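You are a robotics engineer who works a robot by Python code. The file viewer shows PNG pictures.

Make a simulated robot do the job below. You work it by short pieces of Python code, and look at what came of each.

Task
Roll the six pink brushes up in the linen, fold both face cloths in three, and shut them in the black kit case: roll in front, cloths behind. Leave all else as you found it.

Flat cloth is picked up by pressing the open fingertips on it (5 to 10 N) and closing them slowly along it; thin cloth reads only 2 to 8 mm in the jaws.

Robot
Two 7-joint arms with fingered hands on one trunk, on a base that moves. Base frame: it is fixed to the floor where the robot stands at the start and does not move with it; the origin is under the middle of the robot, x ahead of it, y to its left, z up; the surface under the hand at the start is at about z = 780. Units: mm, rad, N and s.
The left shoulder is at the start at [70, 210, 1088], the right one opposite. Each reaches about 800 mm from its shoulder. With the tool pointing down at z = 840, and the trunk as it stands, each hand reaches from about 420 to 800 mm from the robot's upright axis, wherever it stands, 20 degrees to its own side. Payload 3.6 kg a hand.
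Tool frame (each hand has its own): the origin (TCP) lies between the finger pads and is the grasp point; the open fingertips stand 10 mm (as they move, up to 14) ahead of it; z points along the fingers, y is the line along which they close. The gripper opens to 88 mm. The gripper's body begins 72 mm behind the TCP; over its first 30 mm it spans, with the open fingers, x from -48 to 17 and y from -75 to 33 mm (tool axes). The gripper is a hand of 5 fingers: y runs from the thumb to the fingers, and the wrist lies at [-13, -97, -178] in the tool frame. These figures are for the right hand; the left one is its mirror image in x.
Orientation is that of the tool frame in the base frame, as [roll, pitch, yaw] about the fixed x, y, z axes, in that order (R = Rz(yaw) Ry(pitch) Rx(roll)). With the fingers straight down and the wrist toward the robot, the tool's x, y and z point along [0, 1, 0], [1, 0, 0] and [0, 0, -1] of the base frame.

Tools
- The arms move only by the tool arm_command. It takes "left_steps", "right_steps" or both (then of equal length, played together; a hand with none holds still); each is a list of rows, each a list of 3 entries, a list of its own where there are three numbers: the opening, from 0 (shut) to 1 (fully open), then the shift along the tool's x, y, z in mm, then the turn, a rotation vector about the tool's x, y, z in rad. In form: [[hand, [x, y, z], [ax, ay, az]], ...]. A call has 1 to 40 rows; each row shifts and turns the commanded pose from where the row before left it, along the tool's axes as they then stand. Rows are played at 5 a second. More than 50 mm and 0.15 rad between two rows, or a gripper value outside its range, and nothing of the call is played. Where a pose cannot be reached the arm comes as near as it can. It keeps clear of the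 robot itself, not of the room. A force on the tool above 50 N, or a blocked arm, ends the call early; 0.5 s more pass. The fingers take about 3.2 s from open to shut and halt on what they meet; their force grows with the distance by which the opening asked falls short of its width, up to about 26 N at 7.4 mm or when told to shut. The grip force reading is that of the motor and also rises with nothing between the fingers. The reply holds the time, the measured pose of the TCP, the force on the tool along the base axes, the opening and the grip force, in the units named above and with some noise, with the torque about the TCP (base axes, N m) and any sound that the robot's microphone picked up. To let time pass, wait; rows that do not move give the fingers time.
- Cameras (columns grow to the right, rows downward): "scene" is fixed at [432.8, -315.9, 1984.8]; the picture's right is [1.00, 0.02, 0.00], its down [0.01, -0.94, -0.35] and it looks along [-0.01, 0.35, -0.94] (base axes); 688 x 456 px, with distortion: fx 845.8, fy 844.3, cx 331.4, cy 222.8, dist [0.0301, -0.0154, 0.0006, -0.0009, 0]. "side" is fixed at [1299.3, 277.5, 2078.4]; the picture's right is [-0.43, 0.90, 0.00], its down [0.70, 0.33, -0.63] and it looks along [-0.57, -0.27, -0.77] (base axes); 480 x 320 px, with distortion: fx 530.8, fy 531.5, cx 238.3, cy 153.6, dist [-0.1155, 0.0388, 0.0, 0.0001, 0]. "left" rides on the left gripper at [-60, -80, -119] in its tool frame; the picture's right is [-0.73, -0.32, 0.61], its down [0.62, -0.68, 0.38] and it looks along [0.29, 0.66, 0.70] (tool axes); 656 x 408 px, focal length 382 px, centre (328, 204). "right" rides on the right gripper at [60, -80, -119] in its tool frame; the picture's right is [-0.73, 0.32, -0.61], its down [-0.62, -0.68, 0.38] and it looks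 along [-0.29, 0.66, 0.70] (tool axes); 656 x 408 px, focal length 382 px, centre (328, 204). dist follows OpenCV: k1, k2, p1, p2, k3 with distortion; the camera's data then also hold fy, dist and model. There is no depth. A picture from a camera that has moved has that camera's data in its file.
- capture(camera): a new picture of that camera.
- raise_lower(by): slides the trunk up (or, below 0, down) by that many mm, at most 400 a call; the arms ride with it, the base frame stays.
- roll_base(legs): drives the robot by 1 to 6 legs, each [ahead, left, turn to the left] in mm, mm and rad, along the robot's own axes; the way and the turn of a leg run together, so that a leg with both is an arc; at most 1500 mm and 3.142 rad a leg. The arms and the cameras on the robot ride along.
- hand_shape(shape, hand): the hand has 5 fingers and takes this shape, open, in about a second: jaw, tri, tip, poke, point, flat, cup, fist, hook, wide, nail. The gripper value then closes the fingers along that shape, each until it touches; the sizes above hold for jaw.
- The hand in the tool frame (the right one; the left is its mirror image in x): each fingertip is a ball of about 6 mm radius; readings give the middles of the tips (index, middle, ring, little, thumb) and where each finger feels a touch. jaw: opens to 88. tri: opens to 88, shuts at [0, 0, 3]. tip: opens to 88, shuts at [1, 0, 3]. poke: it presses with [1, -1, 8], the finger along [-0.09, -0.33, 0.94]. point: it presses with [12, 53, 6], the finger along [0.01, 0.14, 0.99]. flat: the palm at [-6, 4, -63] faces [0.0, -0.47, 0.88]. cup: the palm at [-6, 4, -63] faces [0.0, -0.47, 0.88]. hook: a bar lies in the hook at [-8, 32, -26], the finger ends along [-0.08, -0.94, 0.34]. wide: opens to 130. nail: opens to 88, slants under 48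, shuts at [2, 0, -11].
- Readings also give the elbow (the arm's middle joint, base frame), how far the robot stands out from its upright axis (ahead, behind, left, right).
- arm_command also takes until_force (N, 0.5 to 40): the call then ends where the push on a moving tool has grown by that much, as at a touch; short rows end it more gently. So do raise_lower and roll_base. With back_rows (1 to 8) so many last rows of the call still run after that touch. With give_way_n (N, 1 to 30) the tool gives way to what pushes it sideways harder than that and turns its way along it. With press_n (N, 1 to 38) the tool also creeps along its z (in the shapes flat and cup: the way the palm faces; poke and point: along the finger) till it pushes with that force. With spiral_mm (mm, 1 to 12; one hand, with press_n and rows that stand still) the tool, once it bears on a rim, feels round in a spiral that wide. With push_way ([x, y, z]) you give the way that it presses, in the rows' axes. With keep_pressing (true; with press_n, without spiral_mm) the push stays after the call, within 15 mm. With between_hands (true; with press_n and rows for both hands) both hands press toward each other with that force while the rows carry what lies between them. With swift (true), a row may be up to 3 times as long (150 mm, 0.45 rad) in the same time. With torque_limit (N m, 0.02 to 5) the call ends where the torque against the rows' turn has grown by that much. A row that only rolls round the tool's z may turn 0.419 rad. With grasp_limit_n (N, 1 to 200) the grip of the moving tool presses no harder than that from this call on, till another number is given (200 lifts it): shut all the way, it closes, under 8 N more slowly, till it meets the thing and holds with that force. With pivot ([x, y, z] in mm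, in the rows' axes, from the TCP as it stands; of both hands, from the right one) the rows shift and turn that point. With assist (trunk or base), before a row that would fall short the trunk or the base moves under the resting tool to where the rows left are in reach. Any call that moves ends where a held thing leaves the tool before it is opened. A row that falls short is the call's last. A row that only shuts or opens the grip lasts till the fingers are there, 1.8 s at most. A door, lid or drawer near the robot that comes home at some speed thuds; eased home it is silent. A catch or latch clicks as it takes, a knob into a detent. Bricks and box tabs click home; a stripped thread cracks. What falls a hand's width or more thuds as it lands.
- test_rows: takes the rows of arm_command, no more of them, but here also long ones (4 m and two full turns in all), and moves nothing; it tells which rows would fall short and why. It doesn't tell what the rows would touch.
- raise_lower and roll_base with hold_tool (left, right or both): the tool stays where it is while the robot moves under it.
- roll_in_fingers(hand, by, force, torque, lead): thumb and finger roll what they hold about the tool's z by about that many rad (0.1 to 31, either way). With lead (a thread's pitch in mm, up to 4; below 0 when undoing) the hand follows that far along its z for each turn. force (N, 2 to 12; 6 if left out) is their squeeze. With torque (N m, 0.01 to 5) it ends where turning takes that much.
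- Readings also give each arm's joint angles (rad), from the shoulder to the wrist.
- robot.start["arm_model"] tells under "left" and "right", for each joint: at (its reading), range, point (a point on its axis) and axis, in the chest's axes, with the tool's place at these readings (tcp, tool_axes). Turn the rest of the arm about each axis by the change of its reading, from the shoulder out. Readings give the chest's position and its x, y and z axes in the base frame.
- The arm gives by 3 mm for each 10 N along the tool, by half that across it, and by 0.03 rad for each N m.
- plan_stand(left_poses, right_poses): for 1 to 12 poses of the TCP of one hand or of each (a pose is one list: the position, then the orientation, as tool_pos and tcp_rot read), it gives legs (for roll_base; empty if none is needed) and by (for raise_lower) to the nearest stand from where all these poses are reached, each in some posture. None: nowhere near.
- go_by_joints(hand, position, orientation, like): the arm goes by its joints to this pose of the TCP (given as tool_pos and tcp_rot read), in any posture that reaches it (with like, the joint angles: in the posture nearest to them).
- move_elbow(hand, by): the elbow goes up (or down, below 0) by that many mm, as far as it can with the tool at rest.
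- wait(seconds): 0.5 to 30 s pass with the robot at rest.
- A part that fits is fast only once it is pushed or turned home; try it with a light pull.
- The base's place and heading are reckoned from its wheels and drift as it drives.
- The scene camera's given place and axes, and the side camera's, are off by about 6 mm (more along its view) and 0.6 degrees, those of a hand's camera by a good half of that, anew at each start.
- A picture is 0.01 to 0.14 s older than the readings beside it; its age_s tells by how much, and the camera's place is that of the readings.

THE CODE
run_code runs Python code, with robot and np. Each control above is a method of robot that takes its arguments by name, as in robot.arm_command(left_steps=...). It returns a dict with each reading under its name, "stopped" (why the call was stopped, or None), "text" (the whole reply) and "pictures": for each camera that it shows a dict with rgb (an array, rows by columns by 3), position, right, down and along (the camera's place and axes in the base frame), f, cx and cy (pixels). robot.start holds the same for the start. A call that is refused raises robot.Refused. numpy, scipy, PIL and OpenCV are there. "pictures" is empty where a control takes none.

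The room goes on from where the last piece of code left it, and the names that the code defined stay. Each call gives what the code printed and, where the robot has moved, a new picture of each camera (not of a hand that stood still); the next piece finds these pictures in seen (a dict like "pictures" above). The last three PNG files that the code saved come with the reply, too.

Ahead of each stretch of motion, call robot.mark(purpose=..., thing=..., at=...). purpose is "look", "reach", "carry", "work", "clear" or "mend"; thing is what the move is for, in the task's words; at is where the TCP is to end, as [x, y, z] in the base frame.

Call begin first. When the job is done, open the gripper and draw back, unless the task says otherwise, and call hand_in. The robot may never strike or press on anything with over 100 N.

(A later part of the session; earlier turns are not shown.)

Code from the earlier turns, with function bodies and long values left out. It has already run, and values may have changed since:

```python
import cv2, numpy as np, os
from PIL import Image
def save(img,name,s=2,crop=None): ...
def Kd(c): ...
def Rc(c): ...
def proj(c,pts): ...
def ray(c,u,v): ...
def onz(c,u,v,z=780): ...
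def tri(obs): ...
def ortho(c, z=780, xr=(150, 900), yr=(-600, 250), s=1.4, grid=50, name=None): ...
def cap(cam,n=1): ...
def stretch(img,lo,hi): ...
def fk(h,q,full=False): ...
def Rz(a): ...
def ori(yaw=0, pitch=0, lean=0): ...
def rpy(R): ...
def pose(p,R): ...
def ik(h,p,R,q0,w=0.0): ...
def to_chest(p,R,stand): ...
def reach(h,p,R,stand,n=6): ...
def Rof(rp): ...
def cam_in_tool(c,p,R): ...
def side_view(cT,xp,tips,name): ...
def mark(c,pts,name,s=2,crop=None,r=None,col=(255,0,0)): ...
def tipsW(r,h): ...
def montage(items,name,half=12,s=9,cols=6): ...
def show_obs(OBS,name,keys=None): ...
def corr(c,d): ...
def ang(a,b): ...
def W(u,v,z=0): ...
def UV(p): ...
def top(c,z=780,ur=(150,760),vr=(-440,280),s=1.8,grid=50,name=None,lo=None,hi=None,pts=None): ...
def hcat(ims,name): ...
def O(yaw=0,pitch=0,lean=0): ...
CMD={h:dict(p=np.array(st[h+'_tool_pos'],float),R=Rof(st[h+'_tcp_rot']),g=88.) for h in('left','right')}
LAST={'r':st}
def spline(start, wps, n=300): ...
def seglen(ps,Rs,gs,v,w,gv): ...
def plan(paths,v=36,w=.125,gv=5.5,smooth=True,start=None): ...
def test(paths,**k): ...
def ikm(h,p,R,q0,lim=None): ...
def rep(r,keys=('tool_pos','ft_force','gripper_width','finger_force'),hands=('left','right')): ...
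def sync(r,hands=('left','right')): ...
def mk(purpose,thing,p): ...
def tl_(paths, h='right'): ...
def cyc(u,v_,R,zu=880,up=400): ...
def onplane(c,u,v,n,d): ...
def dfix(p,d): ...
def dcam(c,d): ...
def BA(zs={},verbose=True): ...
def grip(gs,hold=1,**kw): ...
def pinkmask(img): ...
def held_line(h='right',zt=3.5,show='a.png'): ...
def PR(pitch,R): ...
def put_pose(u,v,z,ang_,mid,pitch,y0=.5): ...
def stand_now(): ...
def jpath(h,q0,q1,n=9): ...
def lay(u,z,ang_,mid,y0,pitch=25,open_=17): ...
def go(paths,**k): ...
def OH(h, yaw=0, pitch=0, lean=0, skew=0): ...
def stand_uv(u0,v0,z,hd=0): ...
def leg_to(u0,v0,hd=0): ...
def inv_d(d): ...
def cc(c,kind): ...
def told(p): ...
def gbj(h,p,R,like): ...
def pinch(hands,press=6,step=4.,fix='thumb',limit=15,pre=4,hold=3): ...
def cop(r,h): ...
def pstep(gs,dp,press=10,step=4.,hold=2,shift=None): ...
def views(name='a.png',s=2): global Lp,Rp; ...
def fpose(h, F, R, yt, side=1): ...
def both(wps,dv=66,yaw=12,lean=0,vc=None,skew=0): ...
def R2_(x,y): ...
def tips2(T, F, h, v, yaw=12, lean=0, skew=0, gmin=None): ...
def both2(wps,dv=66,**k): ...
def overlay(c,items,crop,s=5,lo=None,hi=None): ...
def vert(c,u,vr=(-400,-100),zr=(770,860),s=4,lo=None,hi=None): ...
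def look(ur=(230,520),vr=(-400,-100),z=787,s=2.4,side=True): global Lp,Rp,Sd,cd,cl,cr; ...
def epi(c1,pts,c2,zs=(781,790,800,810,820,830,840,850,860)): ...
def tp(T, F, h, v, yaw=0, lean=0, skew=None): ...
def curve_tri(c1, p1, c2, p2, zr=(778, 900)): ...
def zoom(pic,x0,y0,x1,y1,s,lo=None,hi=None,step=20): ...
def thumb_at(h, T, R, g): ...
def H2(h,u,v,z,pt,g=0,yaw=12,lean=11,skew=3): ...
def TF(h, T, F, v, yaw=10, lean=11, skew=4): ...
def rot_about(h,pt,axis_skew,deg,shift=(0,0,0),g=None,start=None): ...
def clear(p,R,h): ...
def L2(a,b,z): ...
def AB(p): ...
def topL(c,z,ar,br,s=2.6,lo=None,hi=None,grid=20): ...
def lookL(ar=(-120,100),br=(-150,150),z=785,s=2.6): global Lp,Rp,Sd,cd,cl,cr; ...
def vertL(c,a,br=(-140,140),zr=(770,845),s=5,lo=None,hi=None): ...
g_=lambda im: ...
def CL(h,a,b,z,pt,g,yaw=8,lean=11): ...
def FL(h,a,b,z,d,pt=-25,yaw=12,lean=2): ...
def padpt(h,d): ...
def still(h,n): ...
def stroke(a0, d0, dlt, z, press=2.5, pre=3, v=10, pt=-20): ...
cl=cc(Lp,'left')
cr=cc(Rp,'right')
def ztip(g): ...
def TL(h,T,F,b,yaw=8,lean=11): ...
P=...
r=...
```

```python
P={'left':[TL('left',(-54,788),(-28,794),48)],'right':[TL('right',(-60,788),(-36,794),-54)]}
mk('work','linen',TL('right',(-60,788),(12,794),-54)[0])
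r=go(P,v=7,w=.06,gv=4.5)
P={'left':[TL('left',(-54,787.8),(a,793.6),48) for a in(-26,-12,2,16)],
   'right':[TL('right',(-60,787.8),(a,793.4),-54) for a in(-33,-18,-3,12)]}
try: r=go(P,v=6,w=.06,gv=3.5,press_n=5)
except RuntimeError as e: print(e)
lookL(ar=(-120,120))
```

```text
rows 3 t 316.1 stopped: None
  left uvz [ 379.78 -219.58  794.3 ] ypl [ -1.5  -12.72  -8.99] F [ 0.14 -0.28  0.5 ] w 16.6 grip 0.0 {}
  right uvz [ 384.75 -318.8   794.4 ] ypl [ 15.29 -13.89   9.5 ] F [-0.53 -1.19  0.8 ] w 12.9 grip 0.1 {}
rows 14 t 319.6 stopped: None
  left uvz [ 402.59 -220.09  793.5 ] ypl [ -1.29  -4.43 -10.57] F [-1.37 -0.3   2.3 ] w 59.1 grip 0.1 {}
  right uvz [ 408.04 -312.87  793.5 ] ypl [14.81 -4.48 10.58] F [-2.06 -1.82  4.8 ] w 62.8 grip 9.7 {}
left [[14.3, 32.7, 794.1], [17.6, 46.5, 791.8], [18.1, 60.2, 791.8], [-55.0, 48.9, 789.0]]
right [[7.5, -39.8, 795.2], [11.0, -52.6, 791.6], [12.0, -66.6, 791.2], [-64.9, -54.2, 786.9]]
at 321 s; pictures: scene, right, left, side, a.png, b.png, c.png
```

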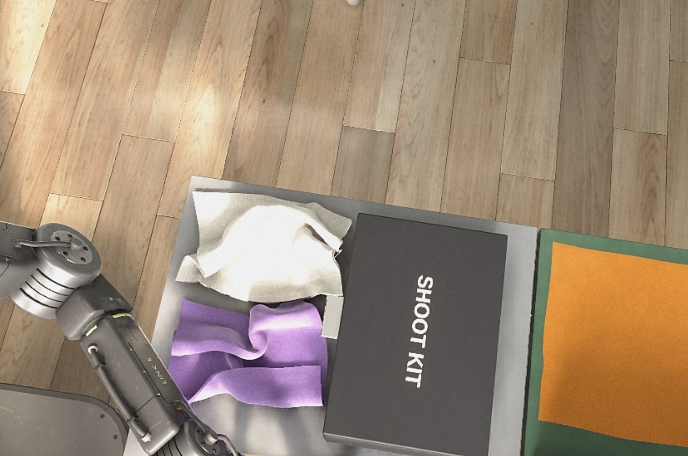

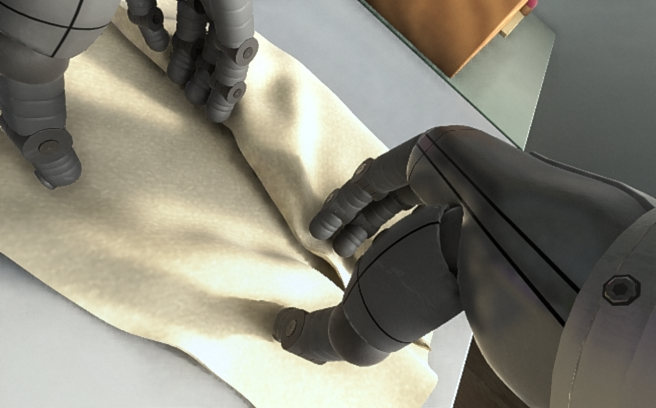

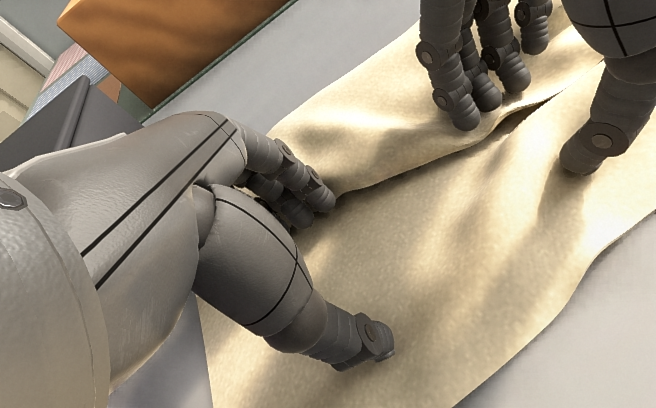

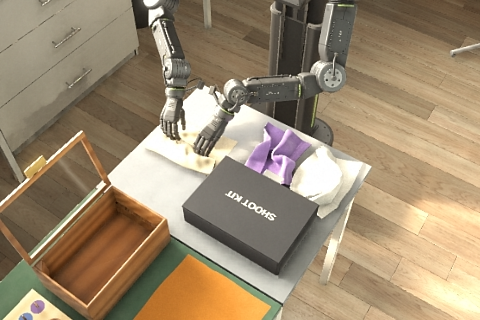

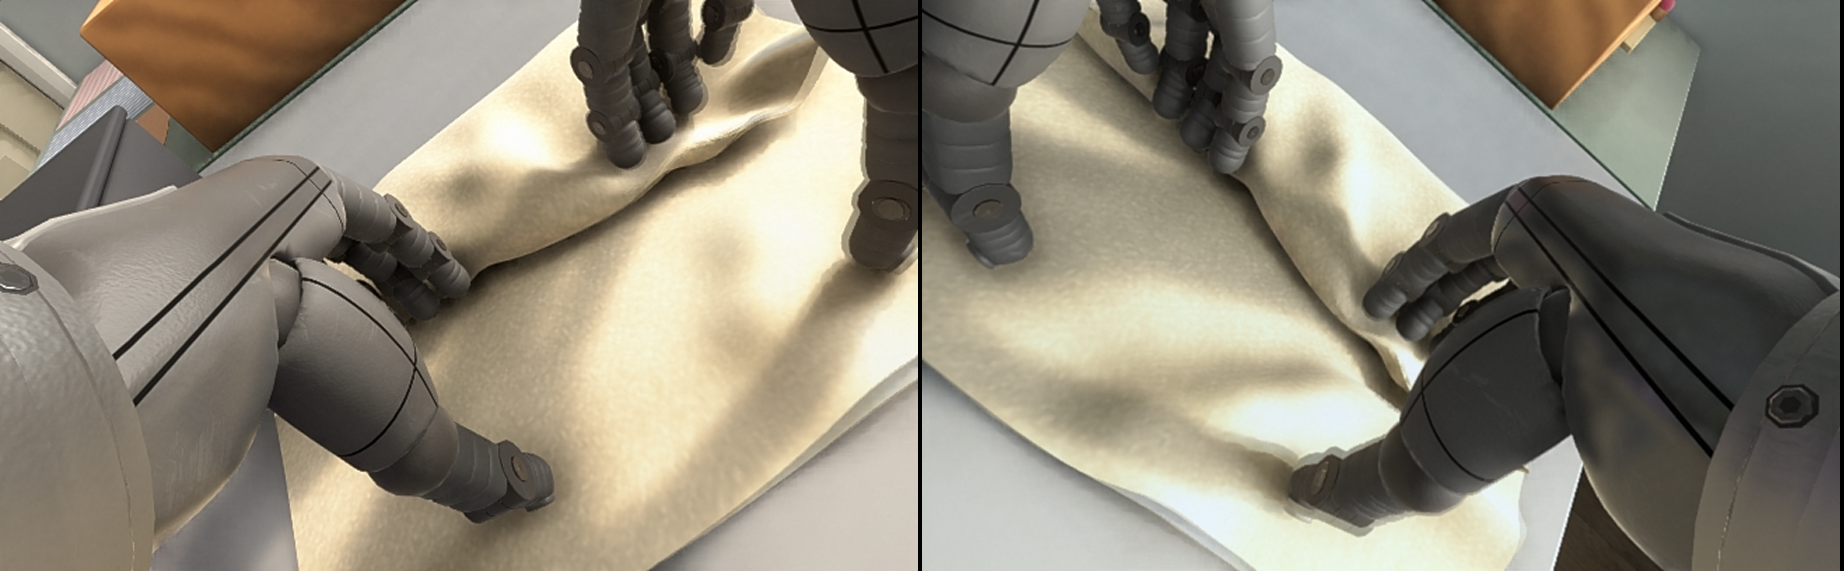

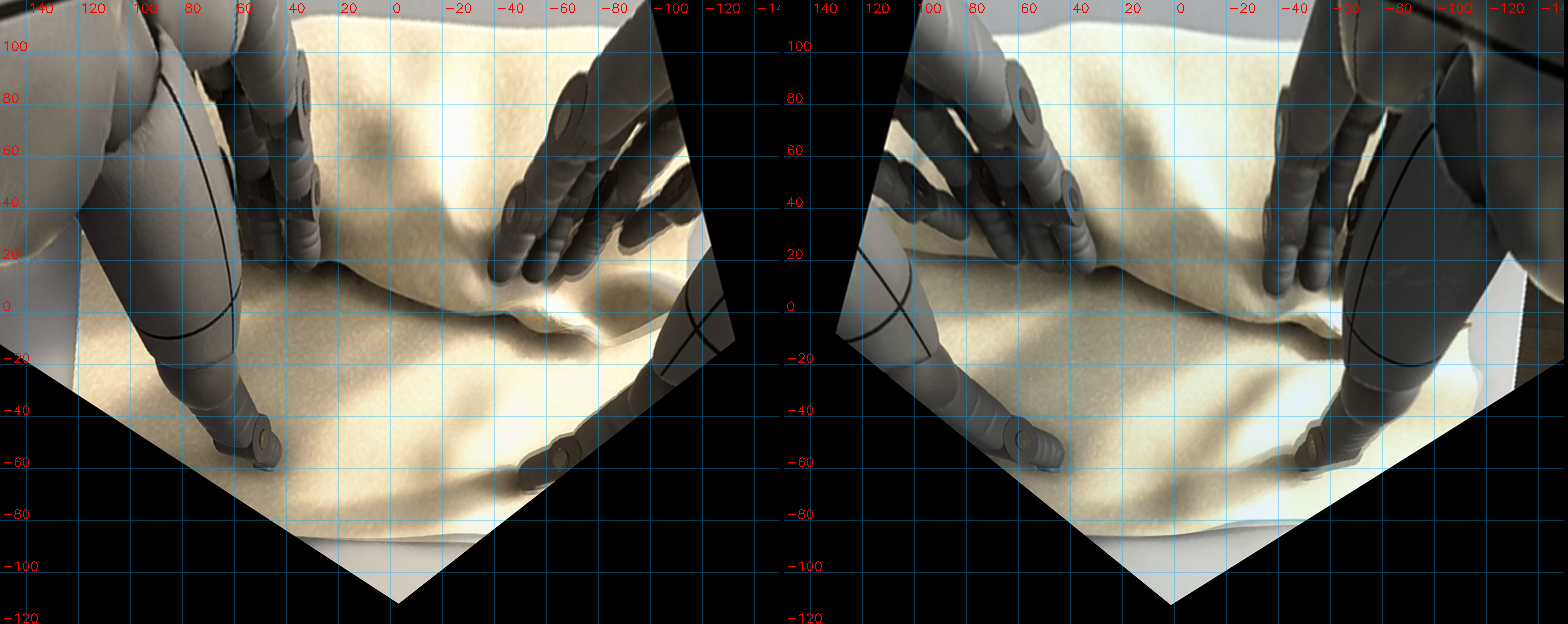

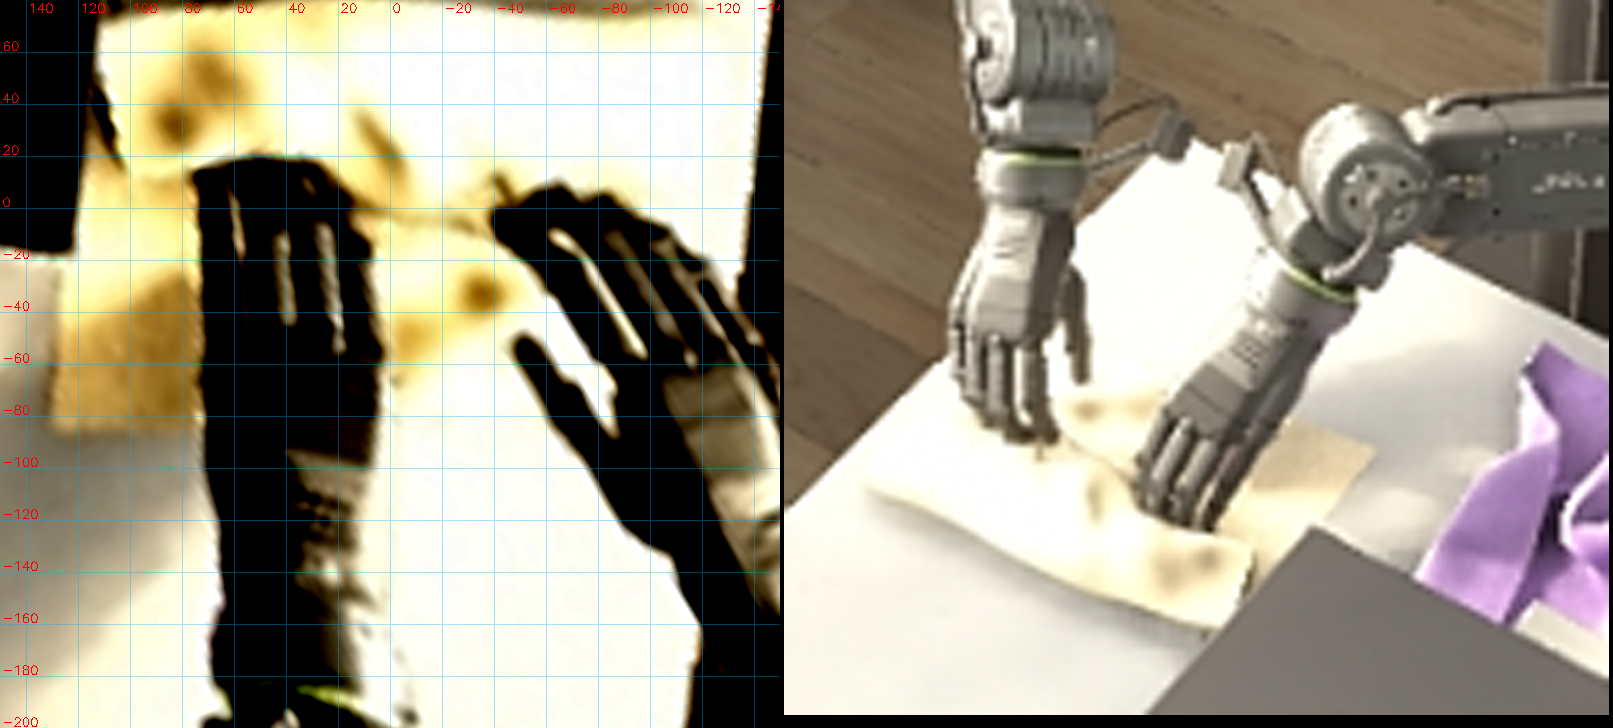

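```python
r=robot.wait(seconds=.5) if False else LAST['r']
sync(r)
P={'left':[TL('left',(-54.5,788.2),(a,794),48.5) for a in(19,29,39)],
   'right':[TL('right',(-63,787.3),(a,794.6),-54) for a in(13,25,37)]}
mk('work','linen',P['right'][-1][0])
try: r=go(P,v=6,w=.06,gv=3.2,press_n=6,hold=1)
except RuntimeError as e: print(e)
lookL(ar=(-120,140))
```

```text
rows 10 t 323.4 stopped: None
  left uvz [ 414.84 -220.22  793.5 ] ypl [ -0.77  -3.3  -10.33] F [ 1.98 -0.42  6.  ] w 80.7 grip 0.2 {}
  right uvz [ 420.45 -309.25  791.5 ] ypl [15.1  -3.98 10.22] F [-1.21 -1.39  2.9 ] w 88.8 grip 0.1 {}
left [[33.7, 31.0, 792.5], [39.0, 44.8, 790.6], [40.3, 58.3, 792.0], [-46.8, 46.2, 787.4]]
right [[36.0, -34.0, 794.0], [40.1, -47.7, 790.6], [44.4, -61.8, 792.0], [-63.7, -53.6, 787.0]]
at 324 s; pictures: scene, right, left, side, a.png, b.png, c.png
```

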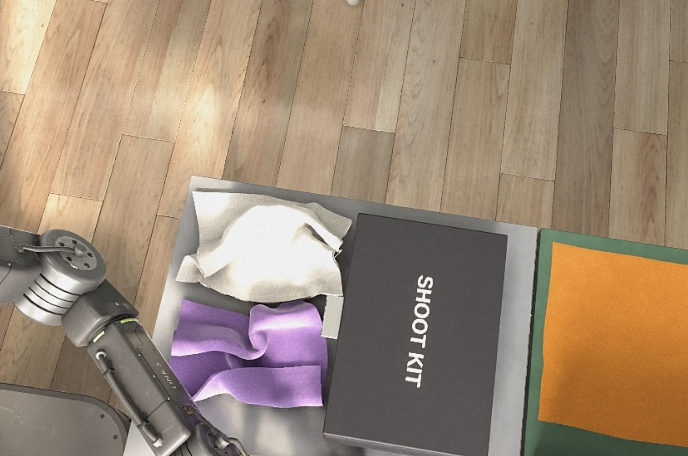

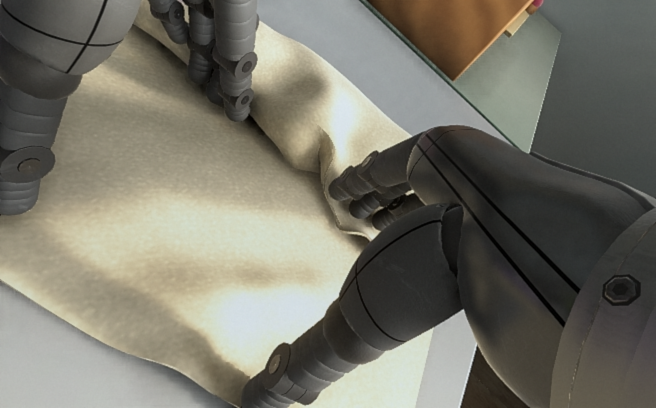

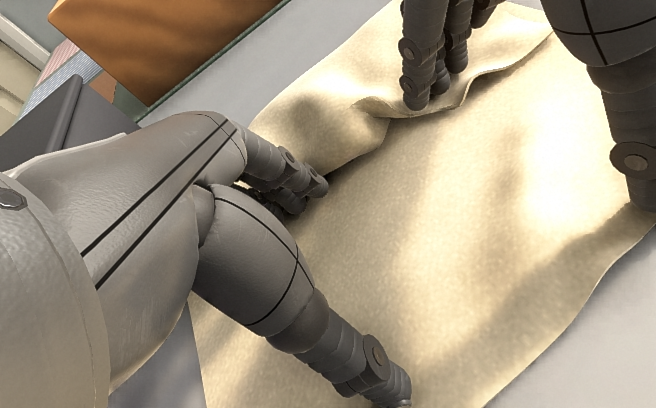

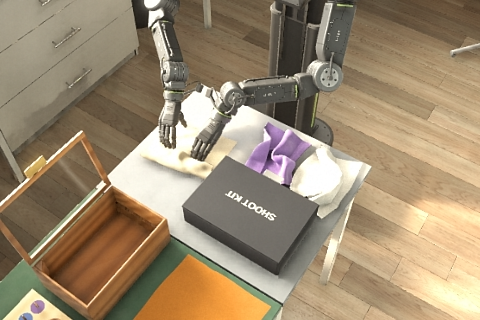

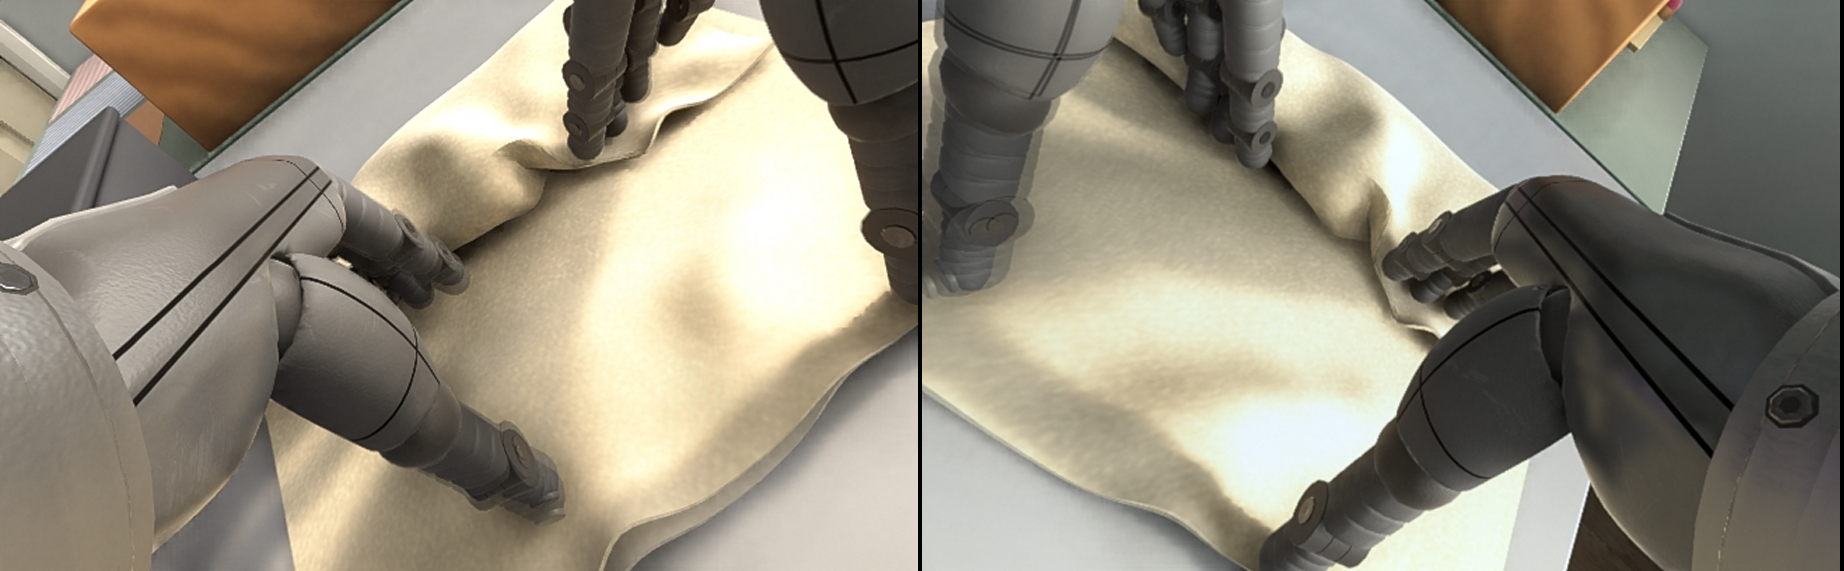

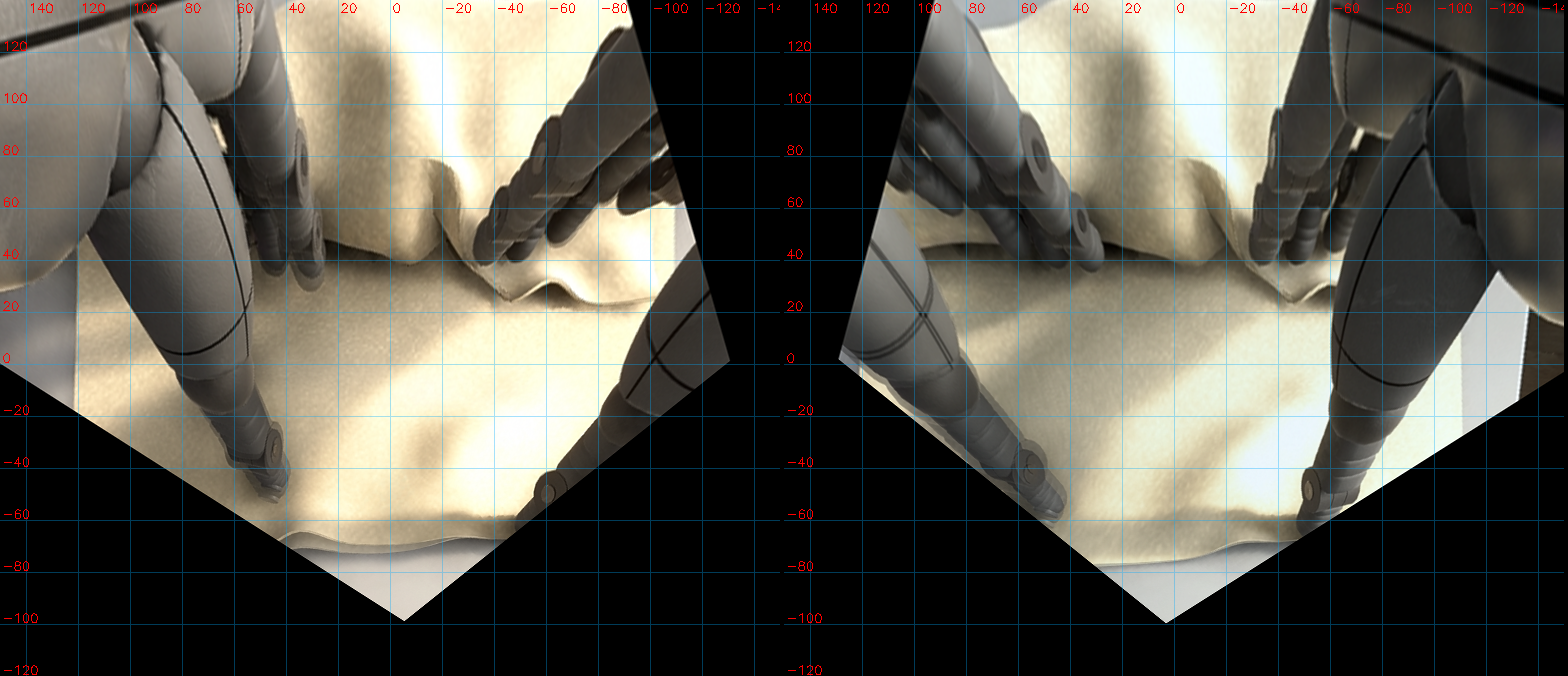

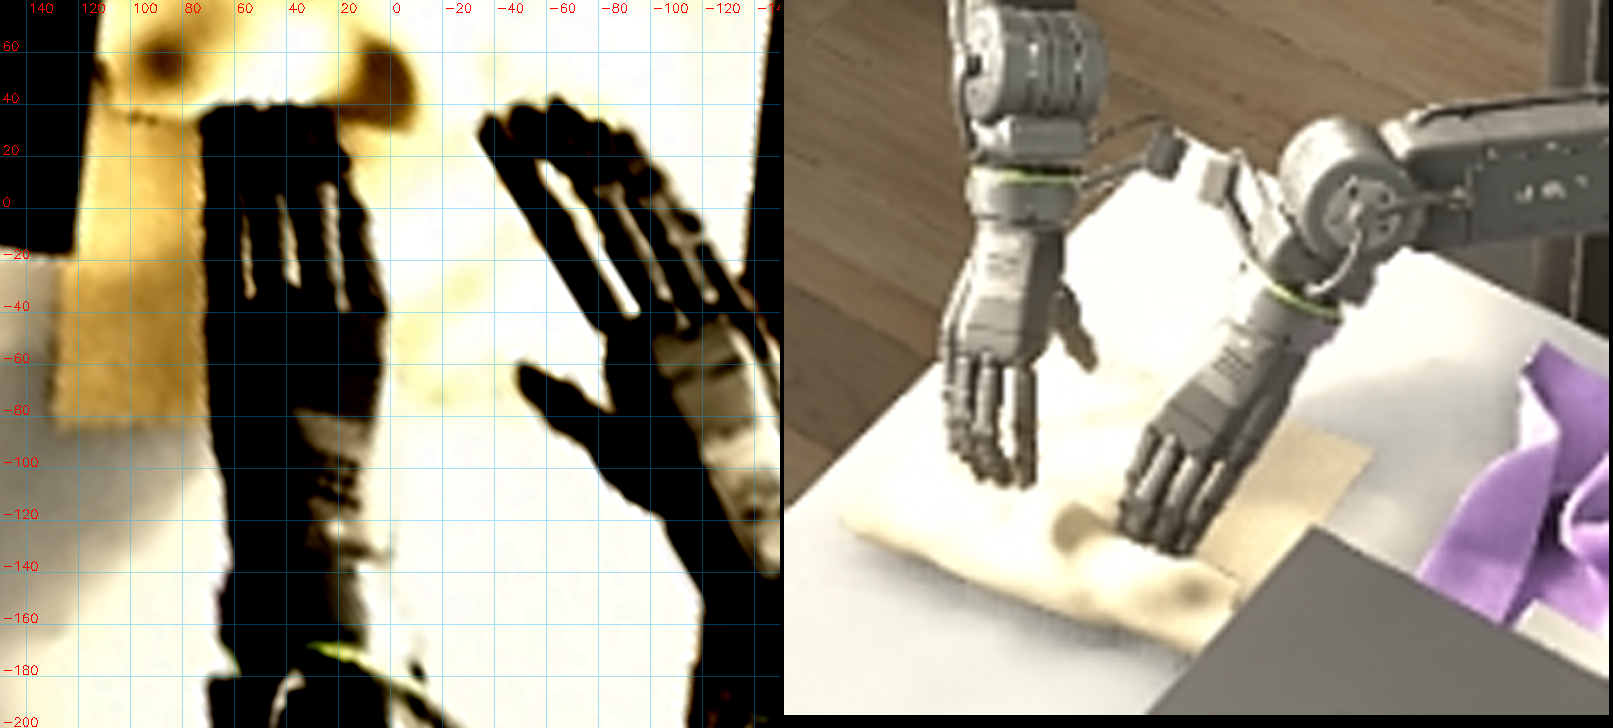

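```python
Lp=cap('left',3);Rp=cap('right',3);cl=cc(Lp,'left');cr=cc(Rp,'right');Sd=cap('side',10);cd=cc(Sd,'side')
hcat([cv2.resize(Lp['rgb'],None,fx=1.4,fy=1.4,interpolation=cv2.INTER_CUBIC),cv2.resize(Rp['rgb'],None,fx=1.4,fy=1.4,interpolation=cv2.INTER_CUBIC)],'a.png')
hcat([topL(cl,805,(-20,160),(-150,150),2.8),topL(cr,805,(-20,160),(-150,150),2.8)],'b.png')
hcat([topL(cd,785,(-120,160),(-150,150),2.6,lo=140,hi=255),topL(cl,783,(-120,160),(-150,150),2.6)],'c.png')
r=robot.capture(camera='left');print([list(AB(x)) for x in tipsW(r,'left')[[0,1,2,4]]] if 'left_fingertips' in r else r.keys())
```

```text
dict_keys(['stopped', 'text', 'taken', 'pictures'])
at 324 s; pictures: a.png, b.png, c.png
```

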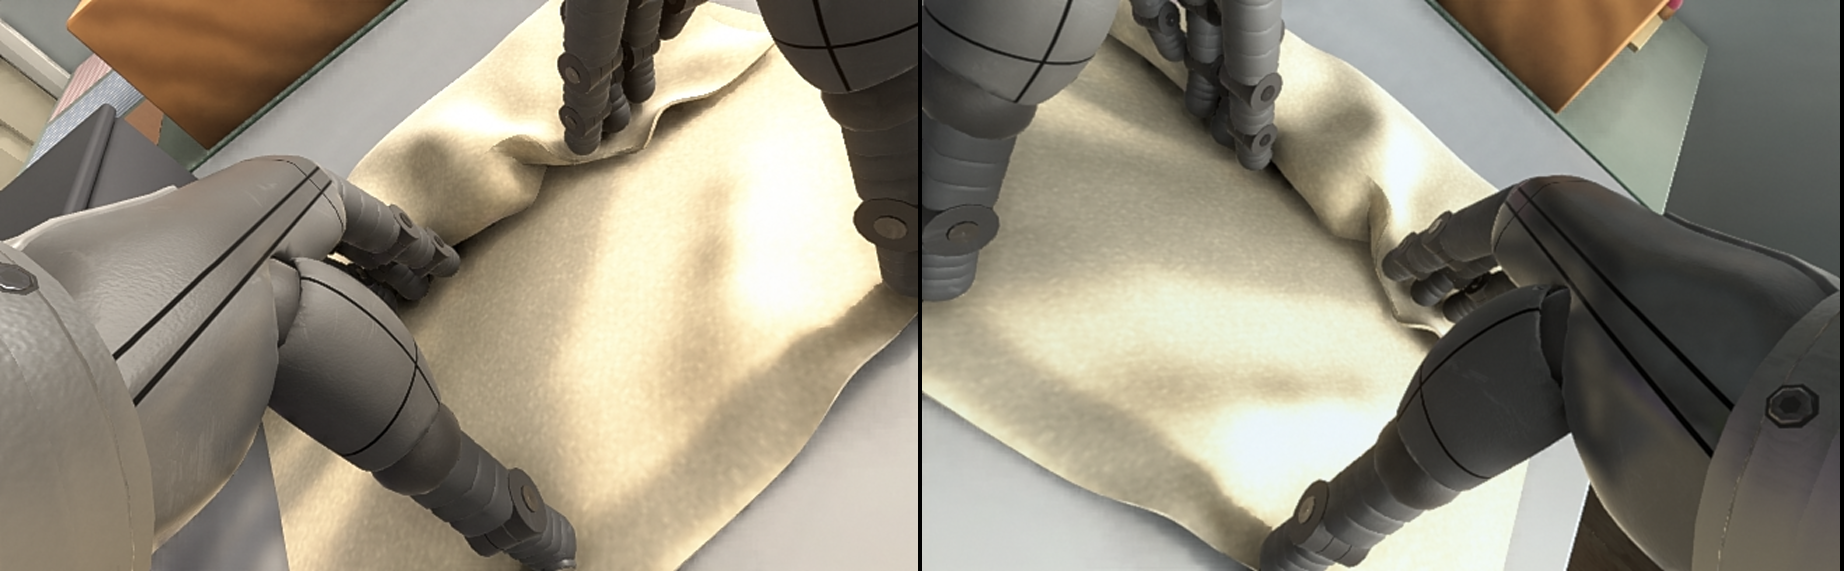

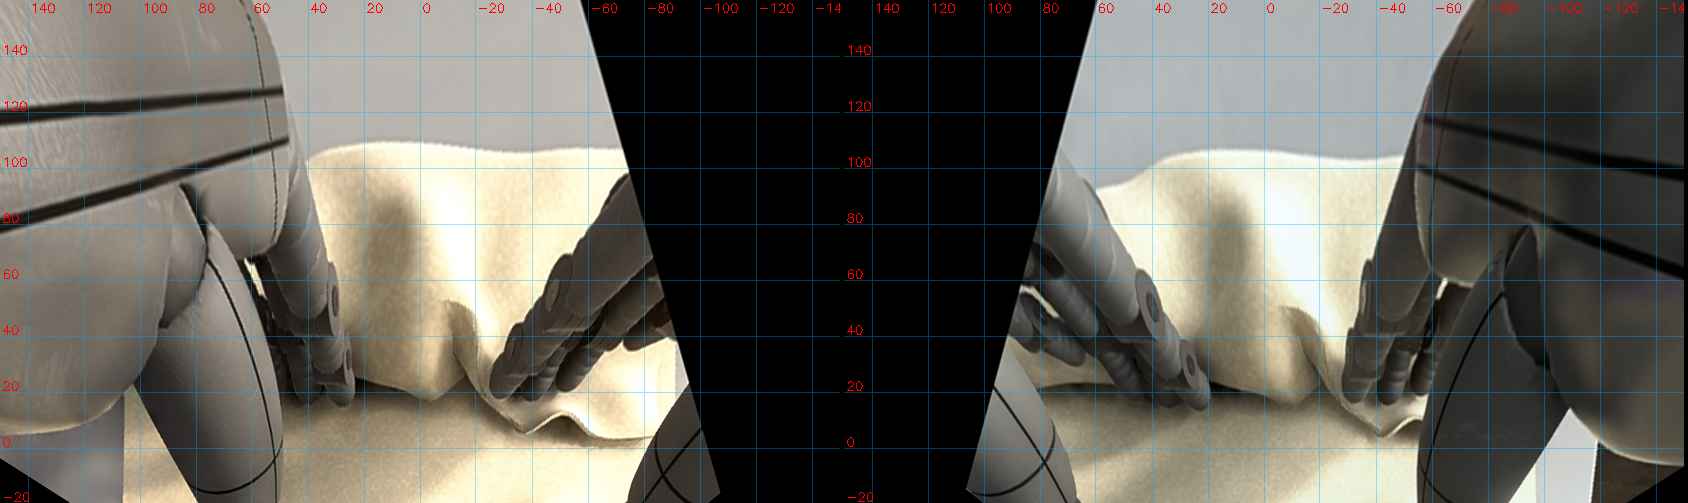

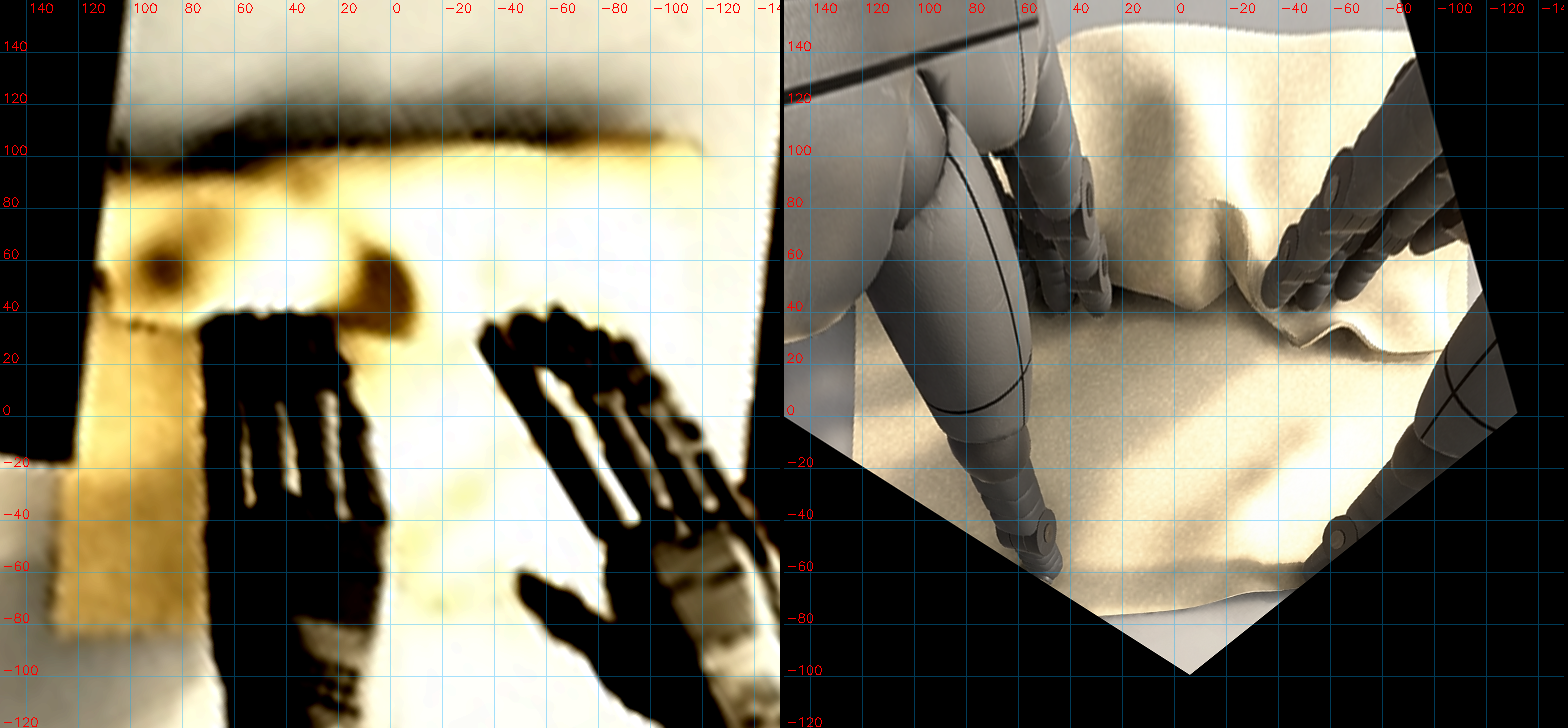

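```python
r=LAST['r'];sync(r)
P={'left':[CL('left',-9,46,803,-4,84,8,10),CL('left',-34,60,808,-2,52,11,4),CL('left',-50,68,803,-1,31,12,0)],
   'right':[CL('right',-13,-51,802,-4,86,8,10),CL('right',-27,-57,808,-2,52,11,4),CL('right',-37,-62,803,-1,31,12,0)]}
mk('reach','linen',CL('right',-37,-62,791,-1,31,12,0)[0])
r=go(P,v=12,w=.08,gv=7,hold=1);sync(r)
print(r['left_fingertips'],r['right_fingertips'])
lookL(ar=(-120,140),z=783)
```

```text
rows 10 t 326.6 stopped: None
  left uvz [ 369.42 -199.87  798.6 ] ypl [-5.22 -1.29  0.29] F [ 0.65 -0.31  0.3 ] w 29.4 grip 0.1 {}
  right uvz [ 398.24 -326.73  800.8 ] ypl [18.91 -1.18 -0.11] F [ 0.16 -1.09  0.7 ] w 29.2 grip 0.0 {}
  !! left off by 4.4
[[-5.5, 18.3, 3.3], [8.6, 20.7, 2.5], [22.4, 22.0, 0.9], [35.9, 23.3, -10.1], [-0.2, -17.3, 1.6]] [[4.9, 21.7, 4.1], [-9.4, 21.2, 2.4], [-23.0, 22.5, 0.3], [-36.9, 24.1, -10.0], [-0.1, -21.9, 2.7]]
left [[-33.0, 58.5, 795.7], [-27.7, 71.8, 796.6], [-23.5, 85.0, 798.3], [-66.7, 71.2, 796.6]]
right [[-16.3, -52.4, 797.1], [-13.9, -66.5, 798.9], [-9.9, -79.5, 801.0], [-58.0, -66.3, 797.6]]
at 327 s; pictures: scene, right, left, side, a.png, b.png, c.png
```

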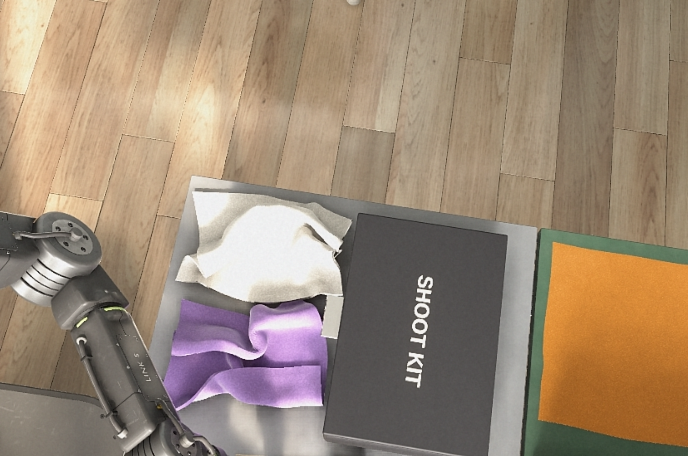

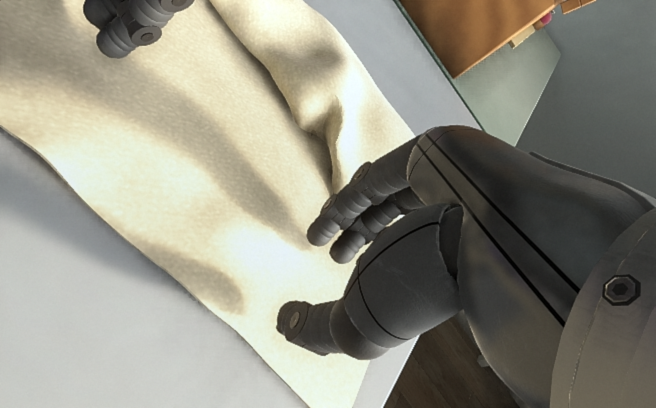

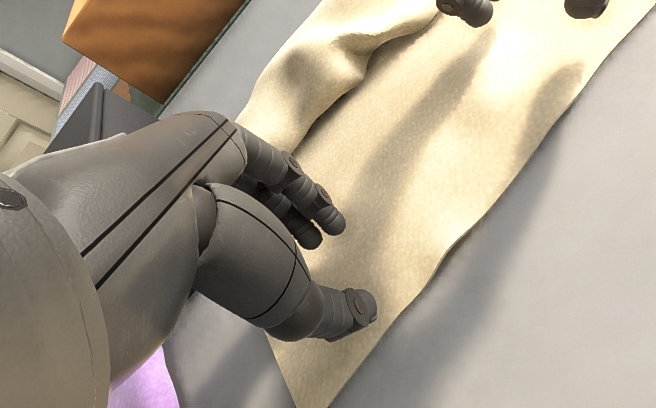

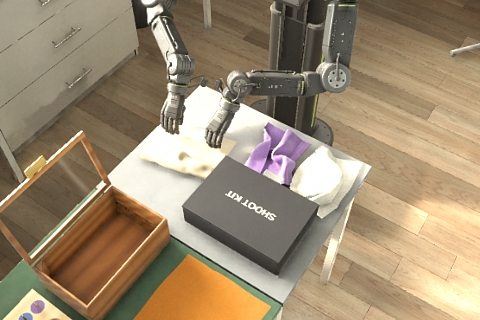

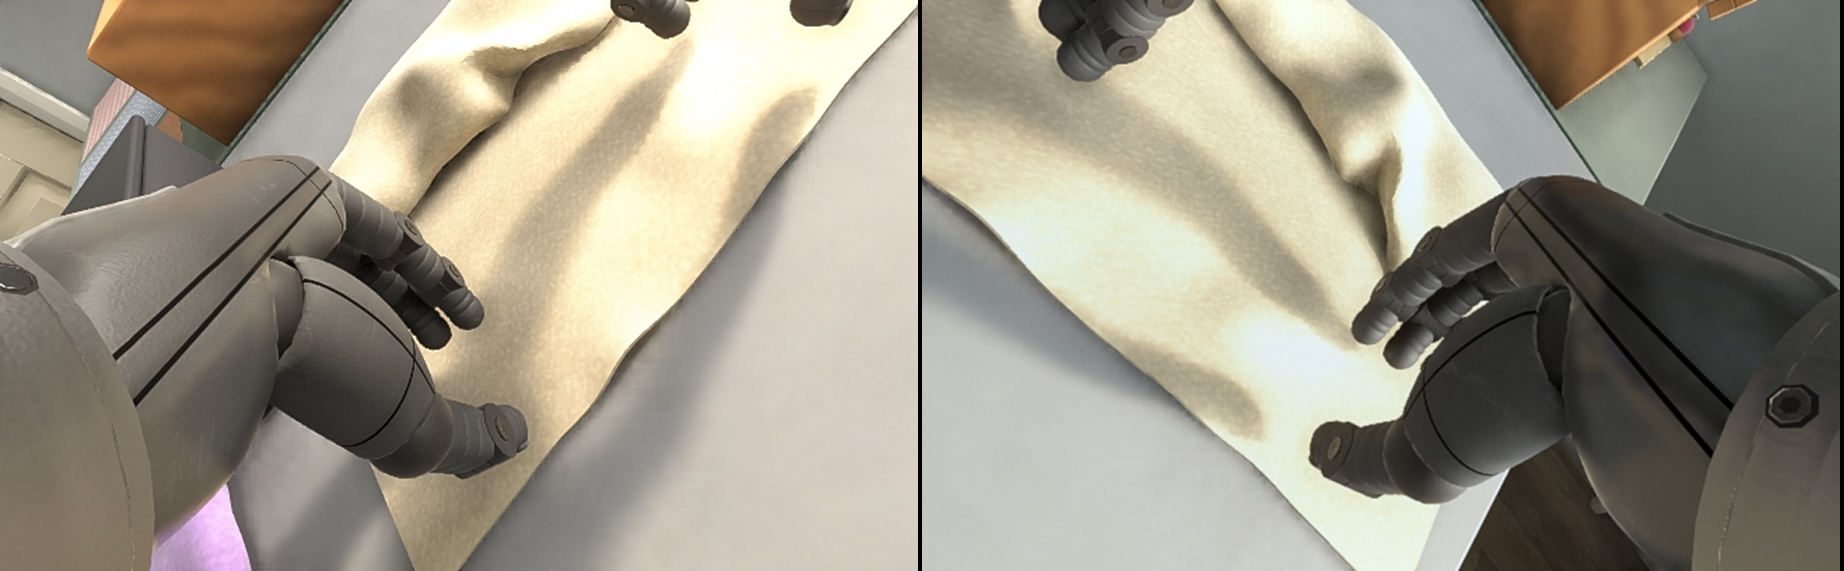

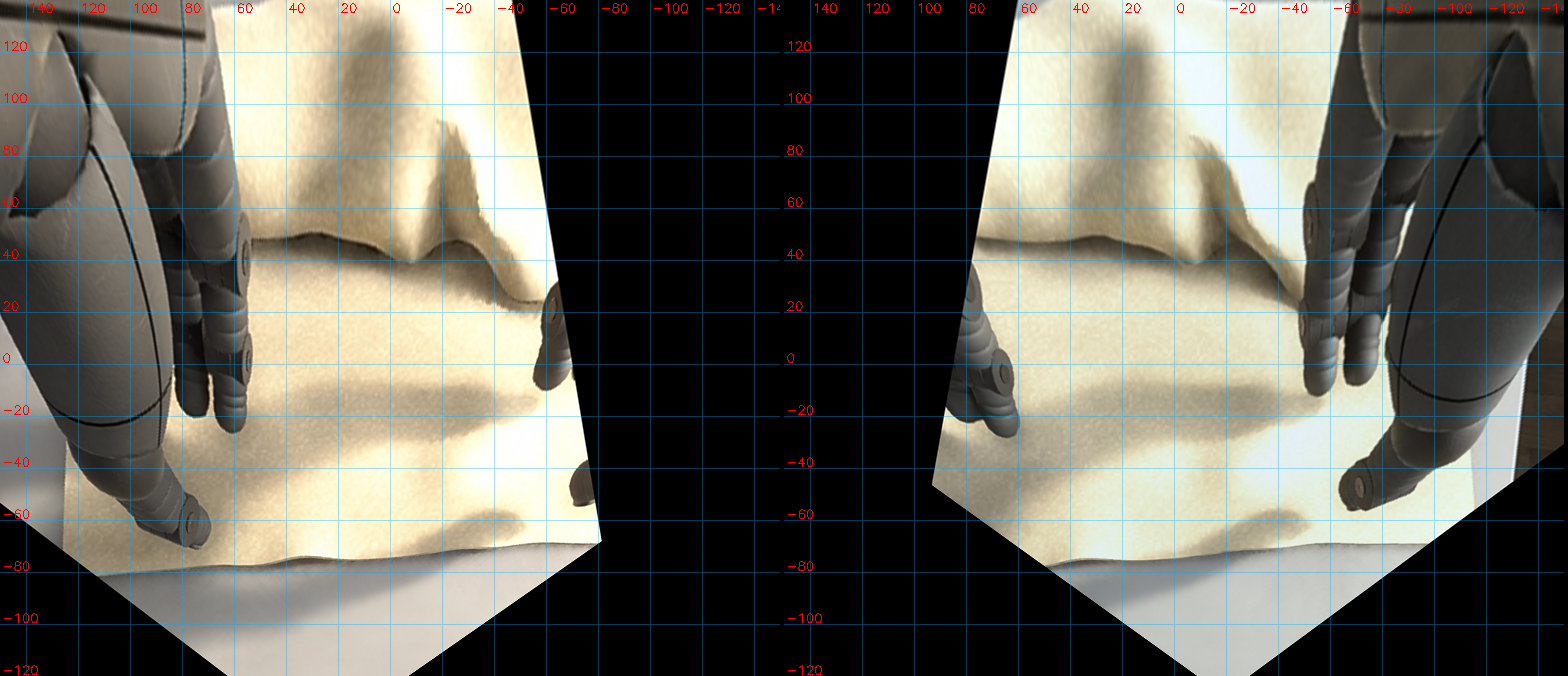

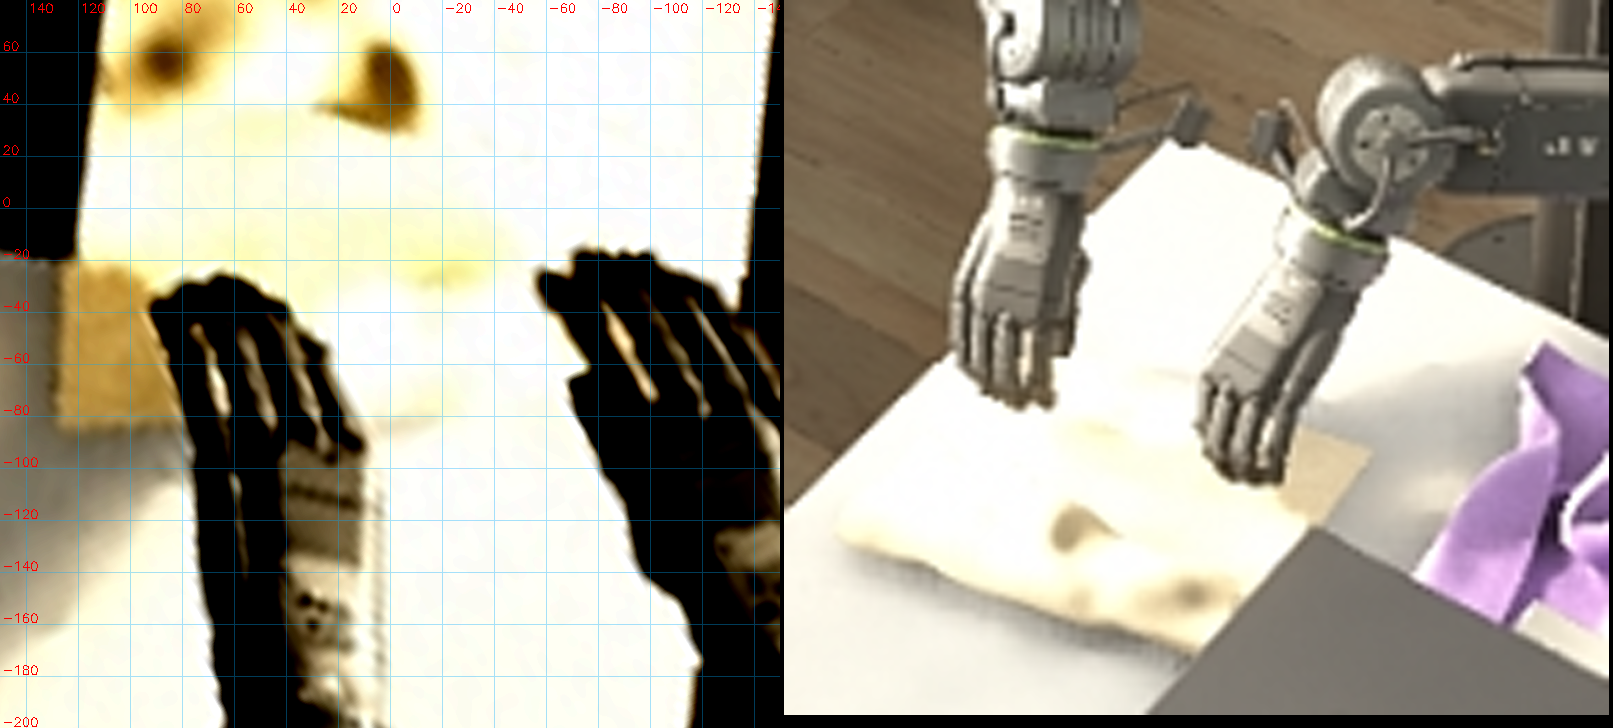

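```python
P={'left':[CL('left',-49,68,792.5,-.9,33,12,0)],'right':[CL('right',-38.5,-62,792.5,-.9,33,12,0)]}
mk('work','linen',CL('right',-38.5,-62,790,-.9,33,12,0)[0])
r=go(P,v=5,w=.08,gv=4)
try: r=pinch(['left','right'],press=10,step=3.3,fix='mid',limit=15,pre=5,hold=3)
except RuntimeError as e: print(e)
lookL(ar=(-120,140),z=783)
```

```text
rows 2 t 327.6 stopped: None
  left uvz [ 369.74 -199.31  792.9 ] ypl [-4.93 -0.89  0.11] F [-0.56 -0.28  0.2 ] w 33.4 grip 0.1 {}
  right uvz [ 396.99 -327.22  793.2 ] ypl [18.91 -1.18  0.  ] F [-0.62 -0.6  -0.1 ] w 31.7 grip 0.0 {}
t 331.9 stopped: stopped in row 11 (right hand): the held thing left the tool; the commanded pose is now the measured one
  left uvz [ 371.33 -200.5   789.3 ] ypl [-4.92 -1.12 -0.  ] F [-0.41 -0.67  1.5 ] w 12.7 grip 15.0 {}
  right uvz [ 398.04 -326.76  789.4 ] ypl [18.91 -1.29  0.11] F [ 0.06 -0.4   1.4 ] w 10.8 grip 13.3 {}
   {'stopped in row 11 (right hand)': 'the held thing left the tool; the commanded pose is now the measured one'}
left [[-4.5, 10.4, 1.6], [9.4, 9.6, 2.0], [23.0, 9.8, 0.3], [35.8, 11.0, -10.2], [-1.0, -1.5, 0.0]]
right [[4.5, 9.1, 1.5], [-9.1, 11.3, 2.1], [-23.1, 8.9, -0.8], [-35.5, 11.2, -10.6], [0.5, -1.3, 0.5]]
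stopped in row 11 (right hand): the held thing left the tool; the commanded pose is now the measured one
left [[-38.7, 60.4, 787.9], [-36.6, 74.1, 787.5], [-33.6, 87.4, 789.2], [-49.6, 66.2, 789.3]]
right [[-28.8, -55.4, 788.1], [-23.8, -68.2, 787.5], [-23.4, -82.4, 790.4], [-38.2, -61.4, 788.9]]
at 332 s; pictures: scene, right, left, side, a.png, b.png, c.png
```

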